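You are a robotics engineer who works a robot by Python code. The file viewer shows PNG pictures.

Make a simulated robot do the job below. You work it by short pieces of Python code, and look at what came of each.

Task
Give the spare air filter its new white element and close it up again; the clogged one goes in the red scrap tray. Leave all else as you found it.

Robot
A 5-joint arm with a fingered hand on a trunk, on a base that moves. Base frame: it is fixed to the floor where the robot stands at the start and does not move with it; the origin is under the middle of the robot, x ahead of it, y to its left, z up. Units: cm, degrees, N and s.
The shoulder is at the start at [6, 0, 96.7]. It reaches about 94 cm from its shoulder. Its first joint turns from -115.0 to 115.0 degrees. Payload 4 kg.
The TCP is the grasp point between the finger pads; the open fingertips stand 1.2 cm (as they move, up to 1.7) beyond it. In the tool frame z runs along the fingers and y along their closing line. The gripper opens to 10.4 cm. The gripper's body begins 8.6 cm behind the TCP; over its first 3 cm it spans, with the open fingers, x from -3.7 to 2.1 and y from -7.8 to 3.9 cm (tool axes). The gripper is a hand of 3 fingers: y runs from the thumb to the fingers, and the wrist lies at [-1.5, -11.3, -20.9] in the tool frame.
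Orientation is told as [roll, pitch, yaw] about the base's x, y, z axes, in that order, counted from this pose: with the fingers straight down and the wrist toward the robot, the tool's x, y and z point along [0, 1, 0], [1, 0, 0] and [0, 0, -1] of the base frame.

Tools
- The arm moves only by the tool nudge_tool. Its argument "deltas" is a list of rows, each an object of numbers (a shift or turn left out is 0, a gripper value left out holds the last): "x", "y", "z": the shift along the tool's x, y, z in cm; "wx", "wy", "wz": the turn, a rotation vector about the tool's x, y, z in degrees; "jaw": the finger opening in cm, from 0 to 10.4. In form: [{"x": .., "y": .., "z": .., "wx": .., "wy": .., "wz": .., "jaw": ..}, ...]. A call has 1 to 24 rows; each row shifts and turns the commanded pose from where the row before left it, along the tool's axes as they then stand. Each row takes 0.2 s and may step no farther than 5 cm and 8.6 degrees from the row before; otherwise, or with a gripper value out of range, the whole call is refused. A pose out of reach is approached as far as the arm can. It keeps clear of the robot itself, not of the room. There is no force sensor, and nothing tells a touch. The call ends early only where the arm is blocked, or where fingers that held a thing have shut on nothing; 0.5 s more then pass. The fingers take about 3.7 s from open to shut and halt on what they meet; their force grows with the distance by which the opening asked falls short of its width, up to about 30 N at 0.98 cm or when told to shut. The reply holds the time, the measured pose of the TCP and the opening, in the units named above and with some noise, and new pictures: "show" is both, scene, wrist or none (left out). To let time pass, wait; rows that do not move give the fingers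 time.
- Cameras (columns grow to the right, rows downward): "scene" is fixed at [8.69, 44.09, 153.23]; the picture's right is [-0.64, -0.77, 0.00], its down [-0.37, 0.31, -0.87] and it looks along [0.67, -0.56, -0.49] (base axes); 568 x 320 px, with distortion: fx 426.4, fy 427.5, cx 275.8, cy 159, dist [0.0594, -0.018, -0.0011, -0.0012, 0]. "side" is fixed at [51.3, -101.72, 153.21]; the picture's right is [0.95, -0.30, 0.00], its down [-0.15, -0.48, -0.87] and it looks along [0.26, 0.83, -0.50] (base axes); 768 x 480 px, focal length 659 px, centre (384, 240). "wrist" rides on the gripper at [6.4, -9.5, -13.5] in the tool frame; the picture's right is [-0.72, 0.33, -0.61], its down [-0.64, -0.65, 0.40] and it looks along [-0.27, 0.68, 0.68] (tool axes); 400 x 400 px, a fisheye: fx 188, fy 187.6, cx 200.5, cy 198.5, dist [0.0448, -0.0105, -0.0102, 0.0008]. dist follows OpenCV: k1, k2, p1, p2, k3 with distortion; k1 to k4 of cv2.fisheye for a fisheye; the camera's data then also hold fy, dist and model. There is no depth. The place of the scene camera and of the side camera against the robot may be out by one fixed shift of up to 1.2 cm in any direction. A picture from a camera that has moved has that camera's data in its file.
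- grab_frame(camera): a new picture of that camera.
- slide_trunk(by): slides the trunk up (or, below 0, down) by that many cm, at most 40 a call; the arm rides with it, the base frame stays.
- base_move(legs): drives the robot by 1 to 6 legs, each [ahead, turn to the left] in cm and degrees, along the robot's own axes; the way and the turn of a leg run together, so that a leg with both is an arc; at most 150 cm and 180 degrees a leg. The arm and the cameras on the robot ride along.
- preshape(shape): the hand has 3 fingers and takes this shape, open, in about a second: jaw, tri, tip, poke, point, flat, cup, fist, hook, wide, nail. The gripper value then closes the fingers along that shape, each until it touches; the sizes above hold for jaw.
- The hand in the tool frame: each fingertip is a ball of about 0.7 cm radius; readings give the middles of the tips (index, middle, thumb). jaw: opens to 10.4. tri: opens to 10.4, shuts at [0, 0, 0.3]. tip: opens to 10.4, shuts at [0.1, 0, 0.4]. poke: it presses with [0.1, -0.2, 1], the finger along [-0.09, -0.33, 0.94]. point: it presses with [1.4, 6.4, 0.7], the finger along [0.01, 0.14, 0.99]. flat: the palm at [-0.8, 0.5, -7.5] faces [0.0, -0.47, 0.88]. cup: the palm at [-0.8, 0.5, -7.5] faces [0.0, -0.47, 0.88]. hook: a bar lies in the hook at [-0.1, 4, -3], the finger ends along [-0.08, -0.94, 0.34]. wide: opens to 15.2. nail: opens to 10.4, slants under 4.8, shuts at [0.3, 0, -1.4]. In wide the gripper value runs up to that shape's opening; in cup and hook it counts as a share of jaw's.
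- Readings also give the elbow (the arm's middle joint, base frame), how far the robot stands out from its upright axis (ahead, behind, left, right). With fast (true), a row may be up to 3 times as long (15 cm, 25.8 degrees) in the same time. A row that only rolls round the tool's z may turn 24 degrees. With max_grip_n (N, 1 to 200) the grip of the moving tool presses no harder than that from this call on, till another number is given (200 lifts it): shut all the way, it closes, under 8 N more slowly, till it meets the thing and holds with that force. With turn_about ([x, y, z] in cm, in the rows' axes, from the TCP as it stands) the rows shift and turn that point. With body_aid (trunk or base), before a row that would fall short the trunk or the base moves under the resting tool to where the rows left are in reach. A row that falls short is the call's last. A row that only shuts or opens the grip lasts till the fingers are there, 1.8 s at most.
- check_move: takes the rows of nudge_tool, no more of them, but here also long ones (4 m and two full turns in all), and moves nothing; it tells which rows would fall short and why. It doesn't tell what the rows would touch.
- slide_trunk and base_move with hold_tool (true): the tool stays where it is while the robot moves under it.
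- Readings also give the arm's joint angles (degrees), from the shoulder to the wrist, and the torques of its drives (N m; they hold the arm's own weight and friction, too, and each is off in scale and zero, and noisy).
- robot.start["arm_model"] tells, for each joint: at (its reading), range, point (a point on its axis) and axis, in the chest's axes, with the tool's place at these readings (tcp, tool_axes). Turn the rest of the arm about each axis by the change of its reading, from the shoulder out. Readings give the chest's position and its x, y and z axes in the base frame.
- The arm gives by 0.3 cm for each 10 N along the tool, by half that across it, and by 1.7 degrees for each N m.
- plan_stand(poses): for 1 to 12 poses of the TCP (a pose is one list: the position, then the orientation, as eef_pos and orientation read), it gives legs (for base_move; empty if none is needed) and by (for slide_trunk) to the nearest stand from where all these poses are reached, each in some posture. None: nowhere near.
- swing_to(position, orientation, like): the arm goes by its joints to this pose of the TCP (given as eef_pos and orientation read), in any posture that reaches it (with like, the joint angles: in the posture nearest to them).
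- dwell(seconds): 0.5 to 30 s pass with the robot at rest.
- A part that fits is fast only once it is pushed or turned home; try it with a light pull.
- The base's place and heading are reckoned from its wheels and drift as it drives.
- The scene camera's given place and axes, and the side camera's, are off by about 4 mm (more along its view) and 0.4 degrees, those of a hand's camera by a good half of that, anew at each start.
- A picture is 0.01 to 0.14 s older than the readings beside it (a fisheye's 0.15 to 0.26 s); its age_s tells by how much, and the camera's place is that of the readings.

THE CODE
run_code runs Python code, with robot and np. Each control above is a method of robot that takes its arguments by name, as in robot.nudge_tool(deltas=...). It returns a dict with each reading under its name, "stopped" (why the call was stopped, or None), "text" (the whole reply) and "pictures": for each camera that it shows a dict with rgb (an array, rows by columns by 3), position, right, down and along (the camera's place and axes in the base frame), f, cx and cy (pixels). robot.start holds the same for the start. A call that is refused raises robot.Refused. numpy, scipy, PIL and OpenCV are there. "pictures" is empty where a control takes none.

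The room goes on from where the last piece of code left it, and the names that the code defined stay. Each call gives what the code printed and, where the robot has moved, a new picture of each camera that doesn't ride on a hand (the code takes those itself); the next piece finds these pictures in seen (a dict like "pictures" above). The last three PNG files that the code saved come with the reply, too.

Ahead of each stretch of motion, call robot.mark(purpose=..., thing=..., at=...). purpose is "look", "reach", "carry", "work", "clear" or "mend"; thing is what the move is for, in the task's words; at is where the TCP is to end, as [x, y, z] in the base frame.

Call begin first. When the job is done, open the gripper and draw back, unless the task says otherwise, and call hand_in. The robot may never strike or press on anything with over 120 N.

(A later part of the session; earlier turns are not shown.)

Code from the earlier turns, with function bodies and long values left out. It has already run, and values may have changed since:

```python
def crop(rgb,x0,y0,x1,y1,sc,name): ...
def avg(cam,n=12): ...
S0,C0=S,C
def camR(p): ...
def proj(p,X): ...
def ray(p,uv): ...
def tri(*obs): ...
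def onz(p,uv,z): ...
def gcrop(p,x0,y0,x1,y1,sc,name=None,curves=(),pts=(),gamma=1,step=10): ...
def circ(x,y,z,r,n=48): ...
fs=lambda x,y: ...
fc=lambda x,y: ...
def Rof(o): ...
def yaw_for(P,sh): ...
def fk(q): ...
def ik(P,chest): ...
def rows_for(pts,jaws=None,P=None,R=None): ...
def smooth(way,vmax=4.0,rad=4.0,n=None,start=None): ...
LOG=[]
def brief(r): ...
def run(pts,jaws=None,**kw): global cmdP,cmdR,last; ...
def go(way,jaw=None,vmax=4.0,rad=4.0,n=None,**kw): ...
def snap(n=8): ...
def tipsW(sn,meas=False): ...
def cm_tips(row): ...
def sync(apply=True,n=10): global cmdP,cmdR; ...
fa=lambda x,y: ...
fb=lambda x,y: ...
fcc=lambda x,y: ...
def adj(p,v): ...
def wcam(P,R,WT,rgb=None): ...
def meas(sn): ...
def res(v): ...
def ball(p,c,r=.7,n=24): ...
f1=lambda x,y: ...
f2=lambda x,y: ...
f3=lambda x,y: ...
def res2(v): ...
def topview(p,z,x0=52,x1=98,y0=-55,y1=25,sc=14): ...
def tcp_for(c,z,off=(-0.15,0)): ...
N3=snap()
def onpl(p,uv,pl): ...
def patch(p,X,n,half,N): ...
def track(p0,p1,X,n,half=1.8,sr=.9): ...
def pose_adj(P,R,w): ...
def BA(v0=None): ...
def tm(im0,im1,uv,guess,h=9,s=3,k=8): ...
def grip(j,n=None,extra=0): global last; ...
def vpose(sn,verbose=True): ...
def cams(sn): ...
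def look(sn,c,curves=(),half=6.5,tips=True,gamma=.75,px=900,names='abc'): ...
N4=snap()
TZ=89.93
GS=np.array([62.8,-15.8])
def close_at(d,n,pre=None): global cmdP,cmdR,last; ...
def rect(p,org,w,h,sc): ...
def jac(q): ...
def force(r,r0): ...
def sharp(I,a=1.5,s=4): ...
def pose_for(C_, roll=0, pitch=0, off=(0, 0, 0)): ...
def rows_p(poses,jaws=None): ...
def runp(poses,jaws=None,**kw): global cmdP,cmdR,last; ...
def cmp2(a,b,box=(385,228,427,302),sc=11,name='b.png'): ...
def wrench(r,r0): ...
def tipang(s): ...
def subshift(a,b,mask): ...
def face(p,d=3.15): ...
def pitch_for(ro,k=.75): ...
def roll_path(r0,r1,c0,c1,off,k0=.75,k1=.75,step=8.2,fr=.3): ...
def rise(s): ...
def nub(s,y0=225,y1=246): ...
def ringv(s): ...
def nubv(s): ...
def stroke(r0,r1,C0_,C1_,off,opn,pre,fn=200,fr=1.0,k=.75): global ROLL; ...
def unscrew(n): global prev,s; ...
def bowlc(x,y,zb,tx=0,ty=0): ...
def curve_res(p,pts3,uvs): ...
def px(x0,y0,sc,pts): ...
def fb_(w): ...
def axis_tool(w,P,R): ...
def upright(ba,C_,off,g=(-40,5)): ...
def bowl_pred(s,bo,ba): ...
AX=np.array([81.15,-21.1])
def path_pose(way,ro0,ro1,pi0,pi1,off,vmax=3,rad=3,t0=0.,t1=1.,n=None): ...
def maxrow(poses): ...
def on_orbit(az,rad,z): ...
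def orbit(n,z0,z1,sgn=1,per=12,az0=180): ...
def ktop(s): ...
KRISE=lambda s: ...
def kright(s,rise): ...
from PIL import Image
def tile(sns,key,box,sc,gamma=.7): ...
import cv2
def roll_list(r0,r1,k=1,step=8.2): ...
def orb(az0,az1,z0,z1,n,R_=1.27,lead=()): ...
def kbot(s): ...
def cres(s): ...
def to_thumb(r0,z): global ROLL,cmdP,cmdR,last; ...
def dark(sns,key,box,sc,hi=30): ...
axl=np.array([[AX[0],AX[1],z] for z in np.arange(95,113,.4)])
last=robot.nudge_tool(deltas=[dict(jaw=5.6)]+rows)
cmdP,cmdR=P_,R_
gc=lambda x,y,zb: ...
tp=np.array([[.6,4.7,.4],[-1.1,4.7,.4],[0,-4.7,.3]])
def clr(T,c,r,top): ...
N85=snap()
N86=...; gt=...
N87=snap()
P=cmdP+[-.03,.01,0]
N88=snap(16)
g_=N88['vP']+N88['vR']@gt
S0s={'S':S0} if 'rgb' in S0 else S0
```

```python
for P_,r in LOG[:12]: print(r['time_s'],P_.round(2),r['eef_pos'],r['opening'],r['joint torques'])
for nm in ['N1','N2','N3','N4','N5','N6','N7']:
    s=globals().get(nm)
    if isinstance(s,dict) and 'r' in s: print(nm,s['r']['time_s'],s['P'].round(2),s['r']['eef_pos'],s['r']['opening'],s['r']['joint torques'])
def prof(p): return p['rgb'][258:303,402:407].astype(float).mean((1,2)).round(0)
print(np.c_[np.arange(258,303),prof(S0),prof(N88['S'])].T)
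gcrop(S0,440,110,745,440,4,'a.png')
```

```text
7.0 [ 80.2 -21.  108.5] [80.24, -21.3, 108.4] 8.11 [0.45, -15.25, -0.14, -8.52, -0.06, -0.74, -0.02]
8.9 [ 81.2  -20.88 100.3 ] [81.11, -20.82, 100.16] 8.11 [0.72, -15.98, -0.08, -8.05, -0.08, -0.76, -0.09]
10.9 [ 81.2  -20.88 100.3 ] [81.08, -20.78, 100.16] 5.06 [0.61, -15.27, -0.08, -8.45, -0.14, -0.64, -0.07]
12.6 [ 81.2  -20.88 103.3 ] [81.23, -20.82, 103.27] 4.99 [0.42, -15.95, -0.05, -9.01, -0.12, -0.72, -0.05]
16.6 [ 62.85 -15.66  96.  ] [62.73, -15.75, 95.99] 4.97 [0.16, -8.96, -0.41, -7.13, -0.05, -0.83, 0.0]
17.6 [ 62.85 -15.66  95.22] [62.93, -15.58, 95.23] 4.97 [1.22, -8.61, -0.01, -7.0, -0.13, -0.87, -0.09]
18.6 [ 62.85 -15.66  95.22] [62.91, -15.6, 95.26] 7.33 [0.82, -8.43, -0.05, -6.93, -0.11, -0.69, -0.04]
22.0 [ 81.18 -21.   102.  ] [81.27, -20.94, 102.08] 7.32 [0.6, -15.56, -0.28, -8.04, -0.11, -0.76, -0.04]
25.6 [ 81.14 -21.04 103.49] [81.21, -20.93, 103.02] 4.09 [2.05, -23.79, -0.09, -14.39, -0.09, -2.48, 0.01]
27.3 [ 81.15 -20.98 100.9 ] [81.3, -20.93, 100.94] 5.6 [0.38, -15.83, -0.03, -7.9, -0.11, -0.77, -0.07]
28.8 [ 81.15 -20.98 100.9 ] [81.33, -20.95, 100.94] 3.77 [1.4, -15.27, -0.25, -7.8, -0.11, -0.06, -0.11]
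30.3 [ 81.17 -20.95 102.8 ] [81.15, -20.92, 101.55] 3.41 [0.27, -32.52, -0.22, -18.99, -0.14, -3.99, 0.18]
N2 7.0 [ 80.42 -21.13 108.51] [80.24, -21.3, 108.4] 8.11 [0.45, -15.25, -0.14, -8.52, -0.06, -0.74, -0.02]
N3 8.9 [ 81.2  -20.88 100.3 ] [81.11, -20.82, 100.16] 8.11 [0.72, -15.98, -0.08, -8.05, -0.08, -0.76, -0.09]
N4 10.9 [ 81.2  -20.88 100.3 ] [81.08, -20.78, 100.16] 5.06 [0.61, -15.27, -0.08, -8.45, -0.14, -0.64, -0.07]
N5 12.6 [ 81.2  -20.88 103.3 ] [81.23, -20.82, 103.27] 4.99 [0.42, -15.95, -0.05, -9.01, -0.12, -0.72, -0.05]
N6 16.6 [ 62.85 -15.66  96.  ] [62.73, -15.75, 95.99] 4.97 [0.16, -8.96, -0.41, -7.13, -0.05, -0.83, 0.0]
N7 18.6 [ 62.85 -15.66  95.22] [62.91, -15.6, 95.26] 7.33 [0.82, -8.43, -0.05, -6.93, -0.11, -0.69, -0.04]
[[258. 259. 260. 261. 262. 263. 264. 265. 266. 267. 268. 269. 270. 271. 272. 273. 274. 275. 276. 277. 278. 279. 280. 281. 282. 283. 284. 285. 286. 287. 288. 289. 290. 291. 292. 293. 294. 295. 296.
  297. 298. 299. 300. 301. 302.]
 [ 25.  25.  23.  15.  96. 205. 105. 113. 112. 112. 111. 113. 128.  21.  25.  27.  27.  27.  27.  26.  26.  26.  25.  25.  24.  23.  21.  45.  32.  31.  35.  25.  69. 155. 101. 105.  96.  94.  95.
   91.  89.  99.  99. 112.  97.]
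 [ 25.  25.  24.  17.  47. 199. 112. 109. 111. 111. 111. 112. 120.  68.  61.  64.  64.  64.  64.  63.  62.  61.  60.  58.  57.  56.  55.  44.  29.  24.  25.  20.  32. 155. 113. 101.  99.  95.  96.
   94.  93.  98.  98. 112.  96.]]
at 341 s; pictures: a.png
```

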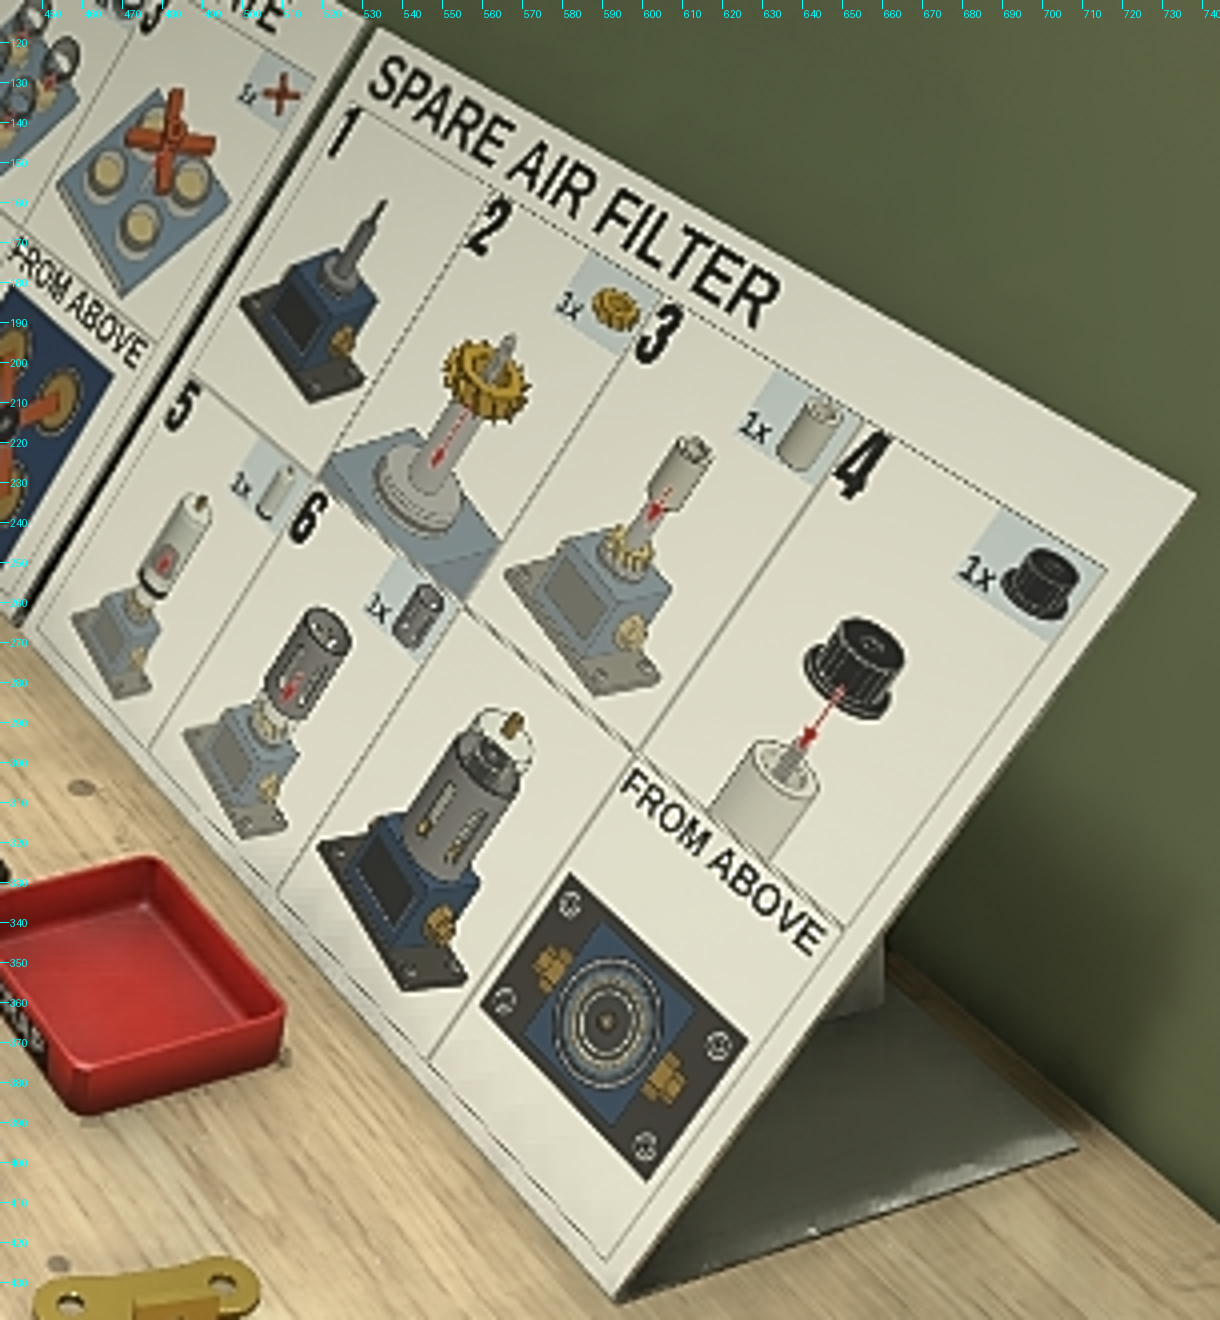

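```python
robot.mark(purpose="work",thing="air filter's bowl guard",at=[81.32,-20.94,100.6])
P=cmdP.copy(); P[2]=0
run([P+[0,0,100.05],P+[0,0,99.9]])
N89=snap(12); print(wrench(N89['r'],N87['r']))
run([P+[0,0,100.2],P+[0,0,100.5],P+[0,0,100.68]])
N90=snap(12); print(wrench(N90['r'],N87['r']))
for s in (S0,N88['S'],N89['S'],N90['S']): print(prof(s)[[2,3,4,5,6,7,11,12,13,14,30,31,32,33,34,35]])
Image.fromarray(tile([N88,N89,N90],'S',(380,225,432,305),9)).save('a.png')
```

```text
t 341.3 stop None pos [81.28, -20.89, 100.36] cmd [ 81.32 -20.94  99.9 ] ori [0.1, -0.3, -19.5] open 5.0 
  tips [[0.59, 3.14, 0.39], [-1.1, 3.37, 0.32], [0.0, -3.23, 0.26]] 
  q [19.7, 32.9, 0.0, 82.7, 0.0, 27.1, 0.0] tq [0.78, -10.13, -0.01, -4.85, -0.1, 0.01, -0.11] chest [12.13, 0.14, 106.61]
[-0.09  0.24 -8.37 -0.   -0.02 -0.05]
t 342.2 stop None pos [81.35, -20.82, 100.68] cmd [ 81.32 -20.94 100.68] ori [0.0, 0.1, -19.7] open 4.98 
  tips [[0.59, 3.14, 0.39], [-1.1, 3.37, 0.32], [0.0, -3.23, 0.26]] 
  q [19.7, 32.7, 0.0, 82.5, 0.0, 27.8, 0.0] tq [0.98, -16.46, -0.13, -9.0, -0.12, -0.72, -0.07] chest [12.17, -0.01, 106.66]
[-1.72  0.45  1.55  0.01  0.01 -0.04]
[ 23.  15.  96. 205. 105. 113. 113. 128.  21.  25.  35.  25.  69. 155. 101. 105.]
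[ 24.  17.  47. 199. 112. 109. 112. 120.  68.  61.  25.  20.  32. 155. 113. 101.]
[ 24.  16.  47. 200. 112. 108. 112. 120.  68.  61.  25.  20.  32. 155. 112. 100.]
[ 23.  16.  95. 204. 103. 111. 113. 121.  58.  62.  25.  18.  63. 171. 108. 105.]
at 342 s; pictures: scene, side, a.png
```

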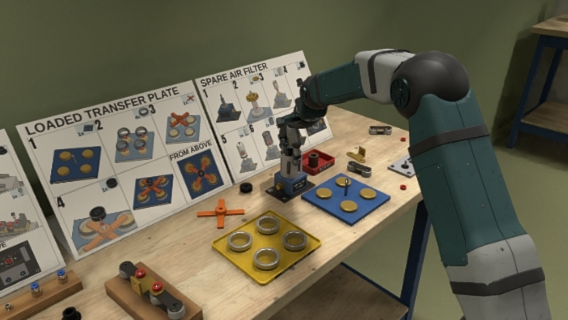

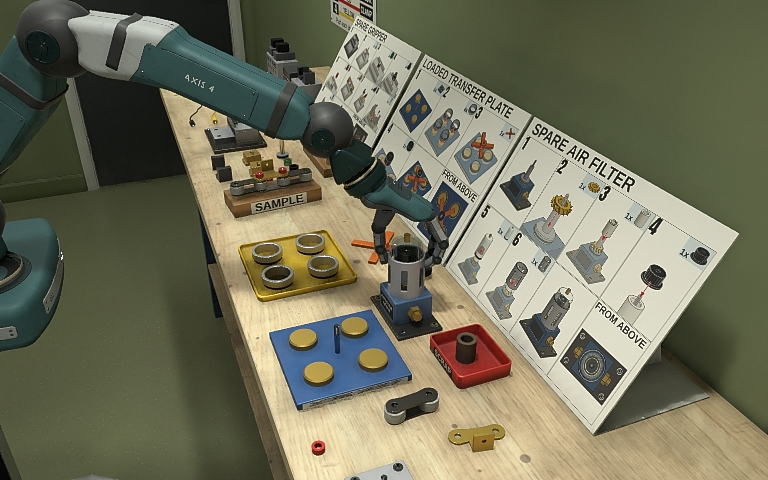

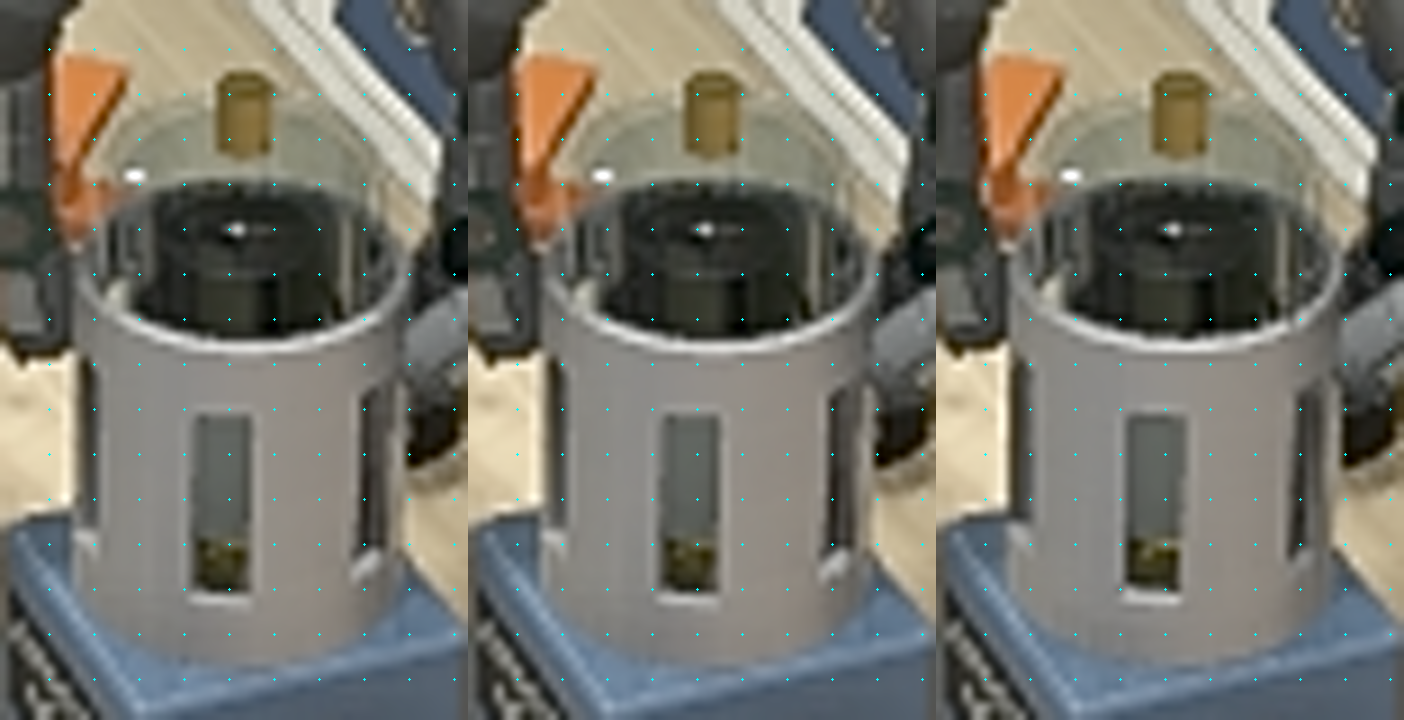

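```python
N90b=snap(16); vpose(N90b); vpose(N89)
for s in (S0,N3['S'],N4['S'],N88['S'],N89['S'],N90b['S']): print(s['rgb'][274:282,385:426].astype(float).mean((0,2)).round(0).astype(int))
Image.fromarray(dark([{'S':S0},N4,N89,N90b],'S',(384,243,428,303),9,200)).save('a.png')
```

```text
vpose [ 81.274 -20.957 100.177] minus cmd [-0.046 -0.017 -0.503] [ -0.01  -0.07 -19.65] n 36 rms 0.69 | readings-cmd [array([-0.08,  0.06, -0.24]), array([0.03, 0.12, 0.  ])]
vpose [ 81.326 -20.946 100.111] minus cmd [ 0.006 -0.006  0.211] [  0.01  -0.26 -19.65] n 36 rms 0.63 | readings-cmd [array([0.1 , 0.03, 0.4 ]), array([-0.04,  0.05,  0.46])]
[195 200 229  42  38  62 117 108 108 108 108 110 108 106 108 122  34  22  28  29  29  22  62 124 112 110 109 108 107 106 104 102 101 107  65  35  44  37  99 111  71]
[185 190 221  41  38  59 111 104 104 105 106 109 107 106 107 121  34  22  28  29  29  22  62 123 111 109 108 107 106 105 103 101  99 105  64  21  43  37  91 103  70]
[187 201 155  32  34 106 109 107 107 108 108 109 106 105 108 108  18  25  29  29  27  21 111 110 107 106 106 106 105 103 101  99  98 101  51  32  54  68  94  84  66]
[185 189 206 103  48  47 110 101 103 104 105 108 107 106 106 114  72  58  63  64  63  61  51 125 112 110 110 108 108 107 106 105 105 106 101  20  35  42  89 108  73]
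[186 190 205 112  49  48 111 101 104 104 105 108 108 107 108 115  74  58  63  64  63  61  51 125 111 110 109 108 107 107 107 105 105 106 101  20  35  43  89 107  73]
[185 194 199  38  37  64 110 103 103 104 104 106 106 105 106 115  54  60  63  64  63  58  77 119 110 109 109 108 107 106 104 102 102 108  60  21  52  45  88 109  72]
at 342 s; pictures: a.png
```

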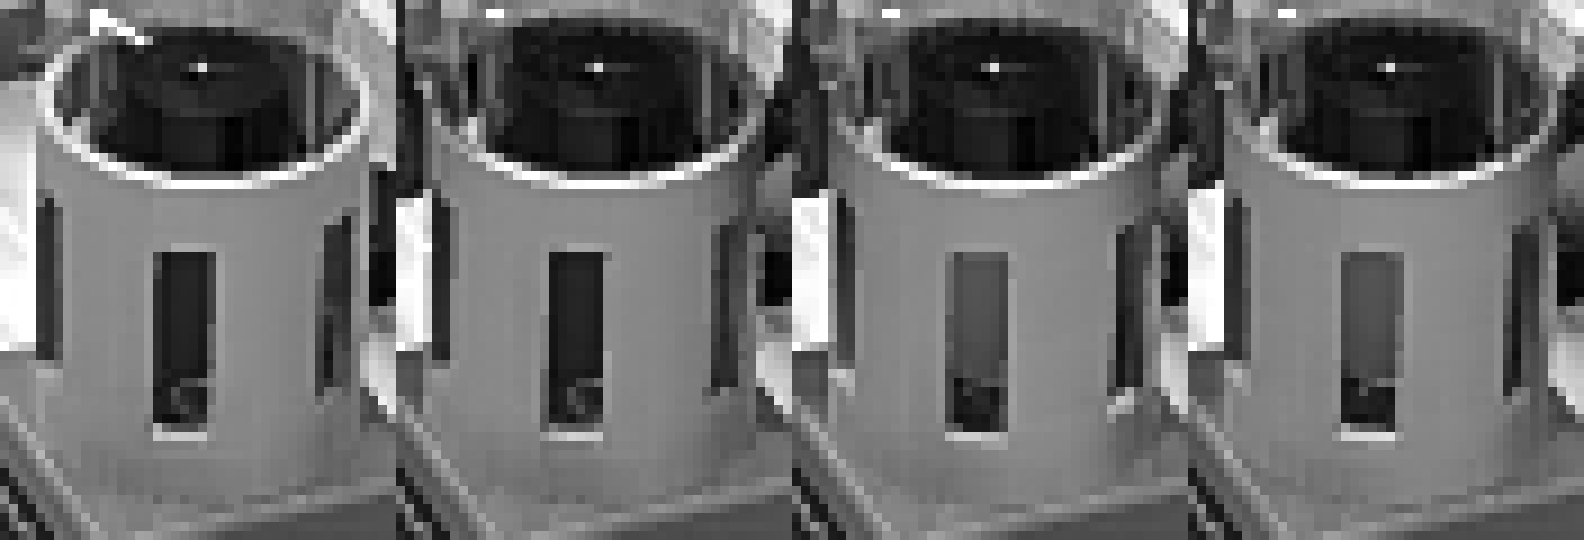

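```python
robot.mark(purpose="clear",thing="air filter's bowl guard",at=[68,-12,113])
rows,P_,R_=rows_for([cmdP+[0,0,-.24]]); last=robot.nudge_tool(deltas=rows+[dict(jaw=8.0)]); cmdP,cmdR=P_,R_; brief(last)
pts=smooth([[cmdP[0],cmdP[1],109.5],[68,-12,113]],vmax=2.8,rad=3)
print([round(min(clr(P+tp@cmdR.T,AX,2.3,103.2),clr(P+tp@cmdR.T,AX,.45,104.6),clr(P+tp@cmdR.T,AX,2.8,101.2)),1) for P in pts])
run(pts,[9.0]*len(pts))
N91=snap(16)
for s in (S0,N91['S']): print(prof(s)[[2,3,4,5,6,7,11,12,13,14,30,31,32,33,34,35]]); print(s['rgb'][274:282,385:426].astype(float).mean((0,2)).round(0).astype(int))
print('nub',nubv({'S':S0}),nubv(N91))
Image.fromarray(tile([{'S':S0},N91],'S',(365,222,520,395),5,.8)).save('a.png')
D=np.abs(S0['rgb'].astype(float)-N91['S']['rgb']).mean(2)
Image.fromarray(cv2.resize((D*5).clip(0,255).astype(np.uint8),None,fx=2,fy=2)).save('b.png')
Image.fromarray(np.vstack([cv2.resize(np.clip(p['rgb'],0,255).astype(np.uint8)[20:,140:620],None,fx=1.6,fy=1.6).transpose(1,0,2) for p in (S0,N91['S'])]).transpose(1,0,2)).save('c.png')
```

```text
t 343.5 stop None pos [81.35, -21.01, 100.44] cmd [ 81.32 -20.94 100.44] ori [0.0, 0.1, -19.7] open 8.11 
  tips [[0.57, 4.72, 0.4], [-1.17, 4.68, 0.4], [0.0, -4.81, 0.3]] 
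  q [19.7, 32.8, 0.0, 82.7, 0.0, 27.6, 0.0] tq [0.51, -15.47, -0.19, -8.05, -0.08, -0.7, -0.04] chest [12.16, -0.01, 106.67]
[np.float64(1.1), np.float64(1.6), np.float64(2.6), np.float64(4.6), np.float64(4.7), np.float64(5.0), np.float64(6.1), np.float64(8.0), np.float64(10.1), np.float64(11.5), np.float64(12.2)]
t 346.2 stop None pos [68.05, -12.05, 113.08] cmd [ 68. -12. 113.] ori [0.0, 0.0, -15.5] open 9.06 
  tips [[0.58, 5.2, 0.42], [-1.02, 5.12, 0.43], [-0.04, -5.28, 0.34]] 
  q [15.3, 2.0, 0.0, 104.6, 0.0, 36.5, 0.3] tq [0.84, -8.27, -0.12, -8.74, -0.12, -0.64, -0.13] chest [12.17, 0.0, 106.67]
[ 23.  15.  96. 205. 105. 113. 113. 128.  21.  25.  35.  25.  69. 155. 101. 105.]
[195 200 229  42  38  62 117 108 108 108 108 110 108 106 108 122  34  22  28  29  29  22  62 124 112 110 109 108 107 106 104 102 101 107  65  35  44  37  99 111  71]
[ 25.  17.  40. 208. 120. 110. 112. 120.  68.  61.  26.  24.  24. 154. 115. 103.]
[196 204 211  40  38  66 109 103 103 104 104 107 106 105 107 109  54  61  63  64  63  56  93 112 109 108 107 108 107 106 104 102 101 109  52  39  52  47  98 111  72]
nub 242.11 242.08
at 346 s; pictures: scene, side, a.png, b.png, c.png
```

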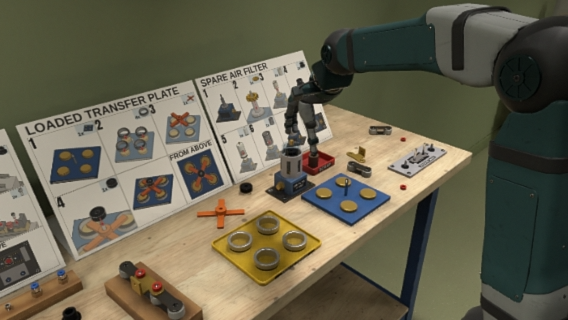

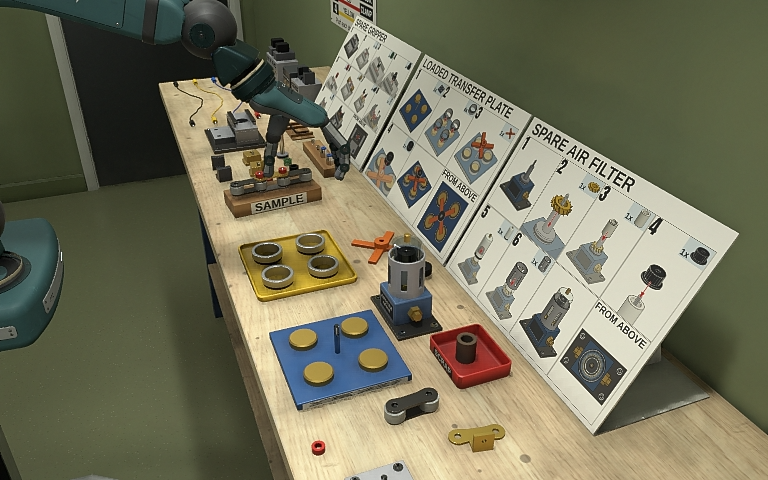

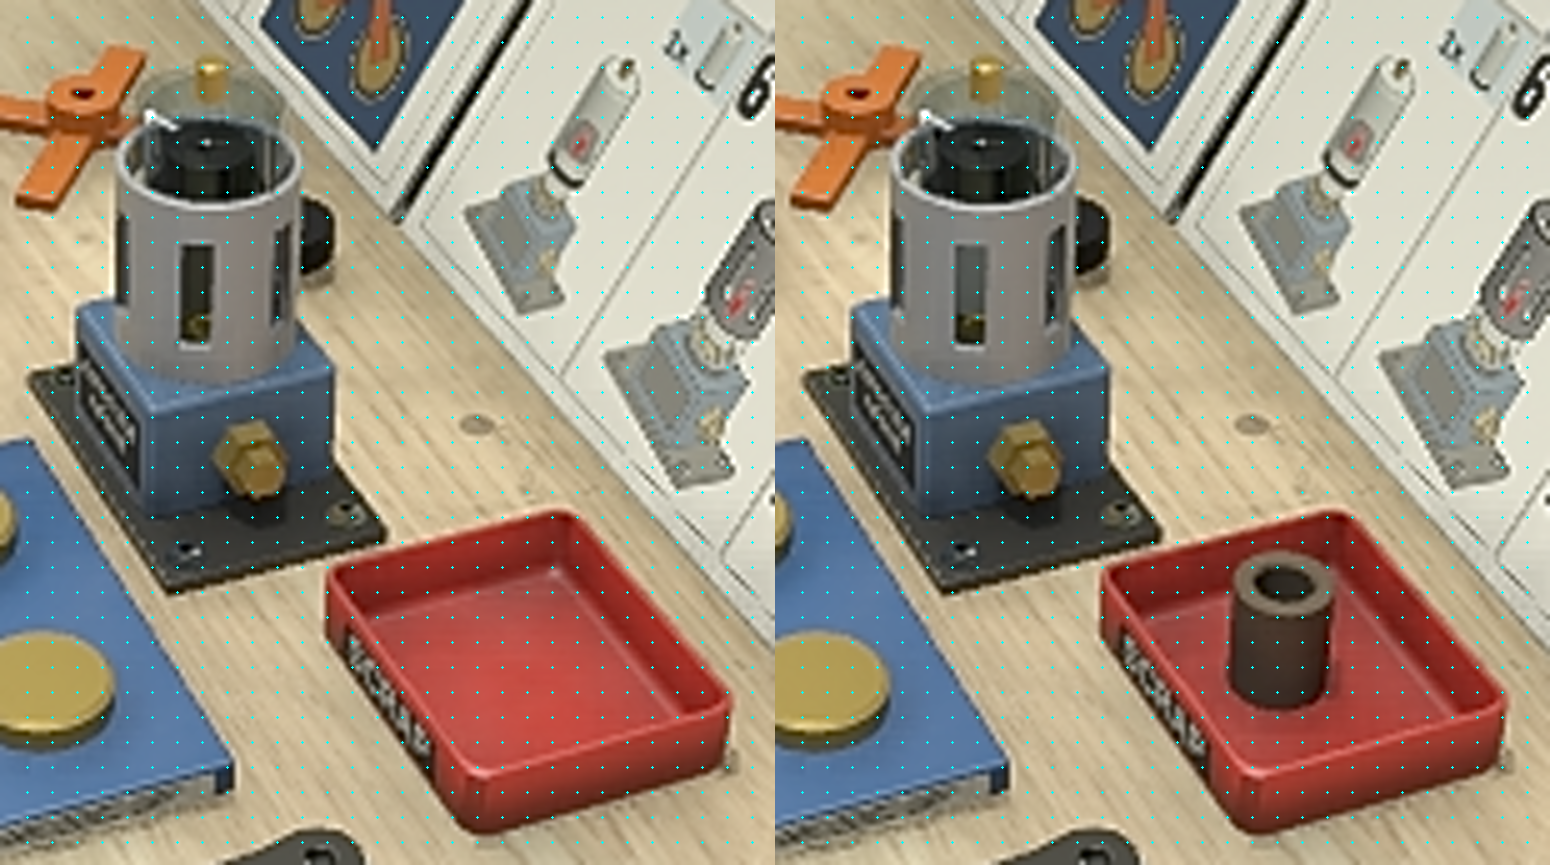

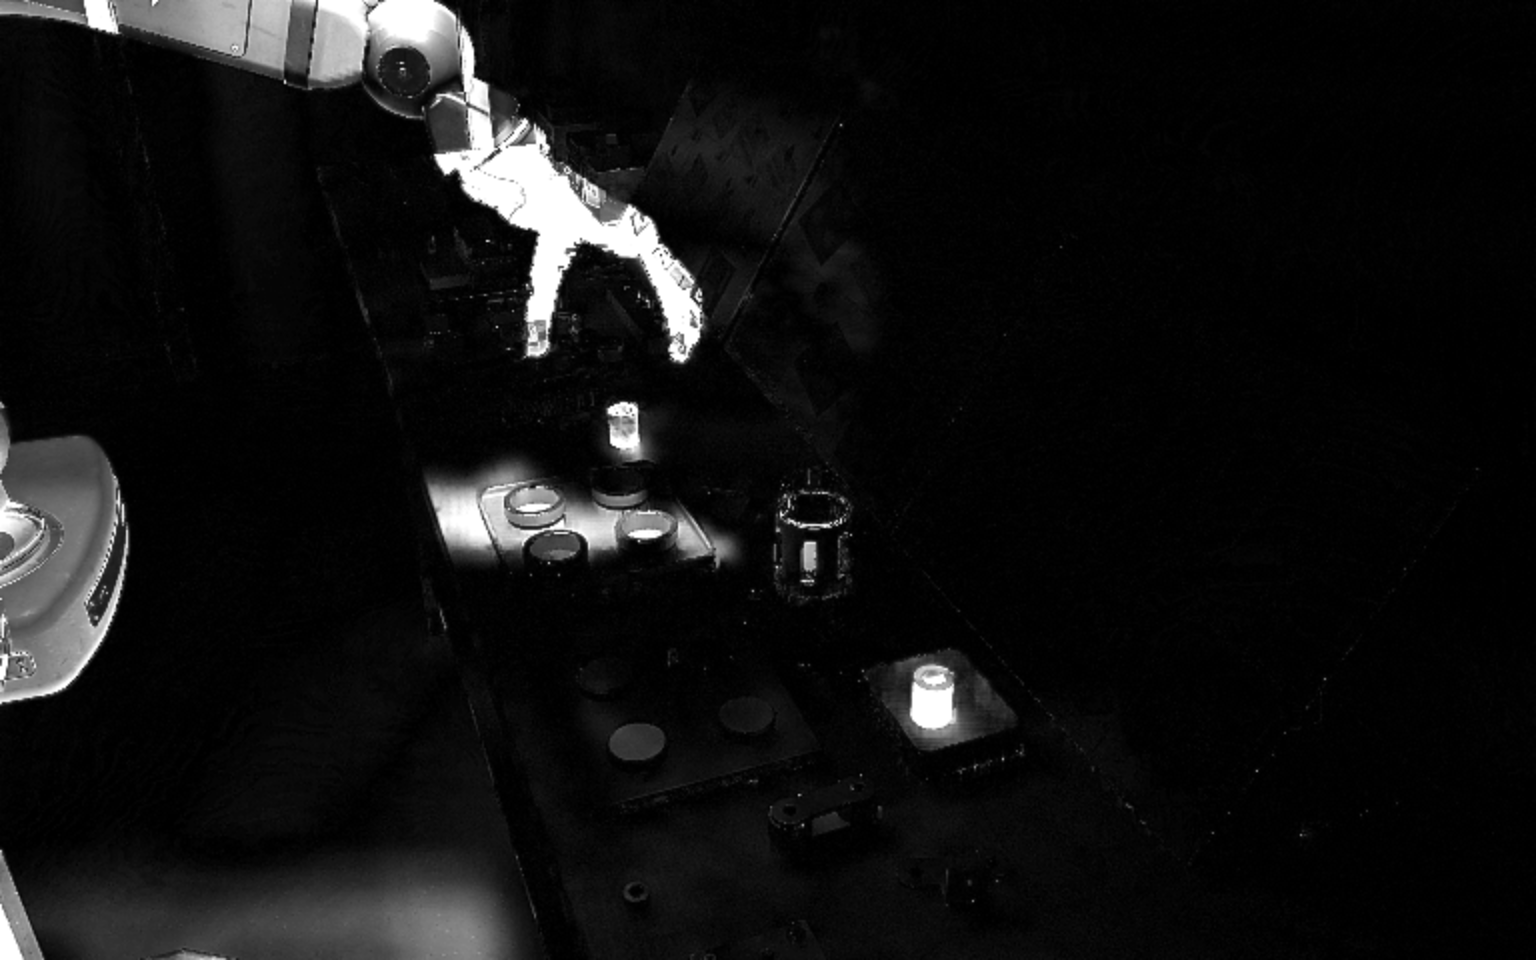

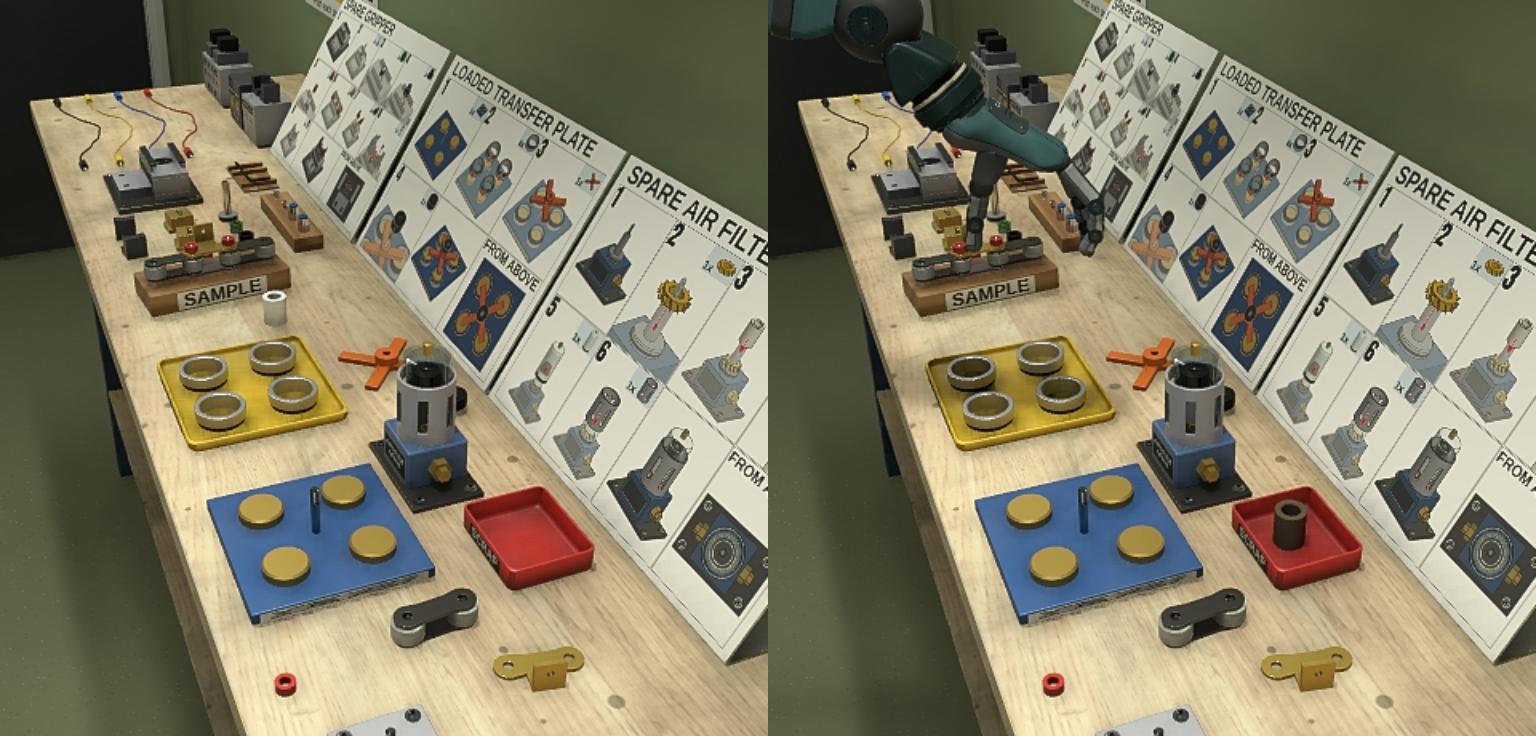

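Request:
hand_in()

```text
Handed in.
```

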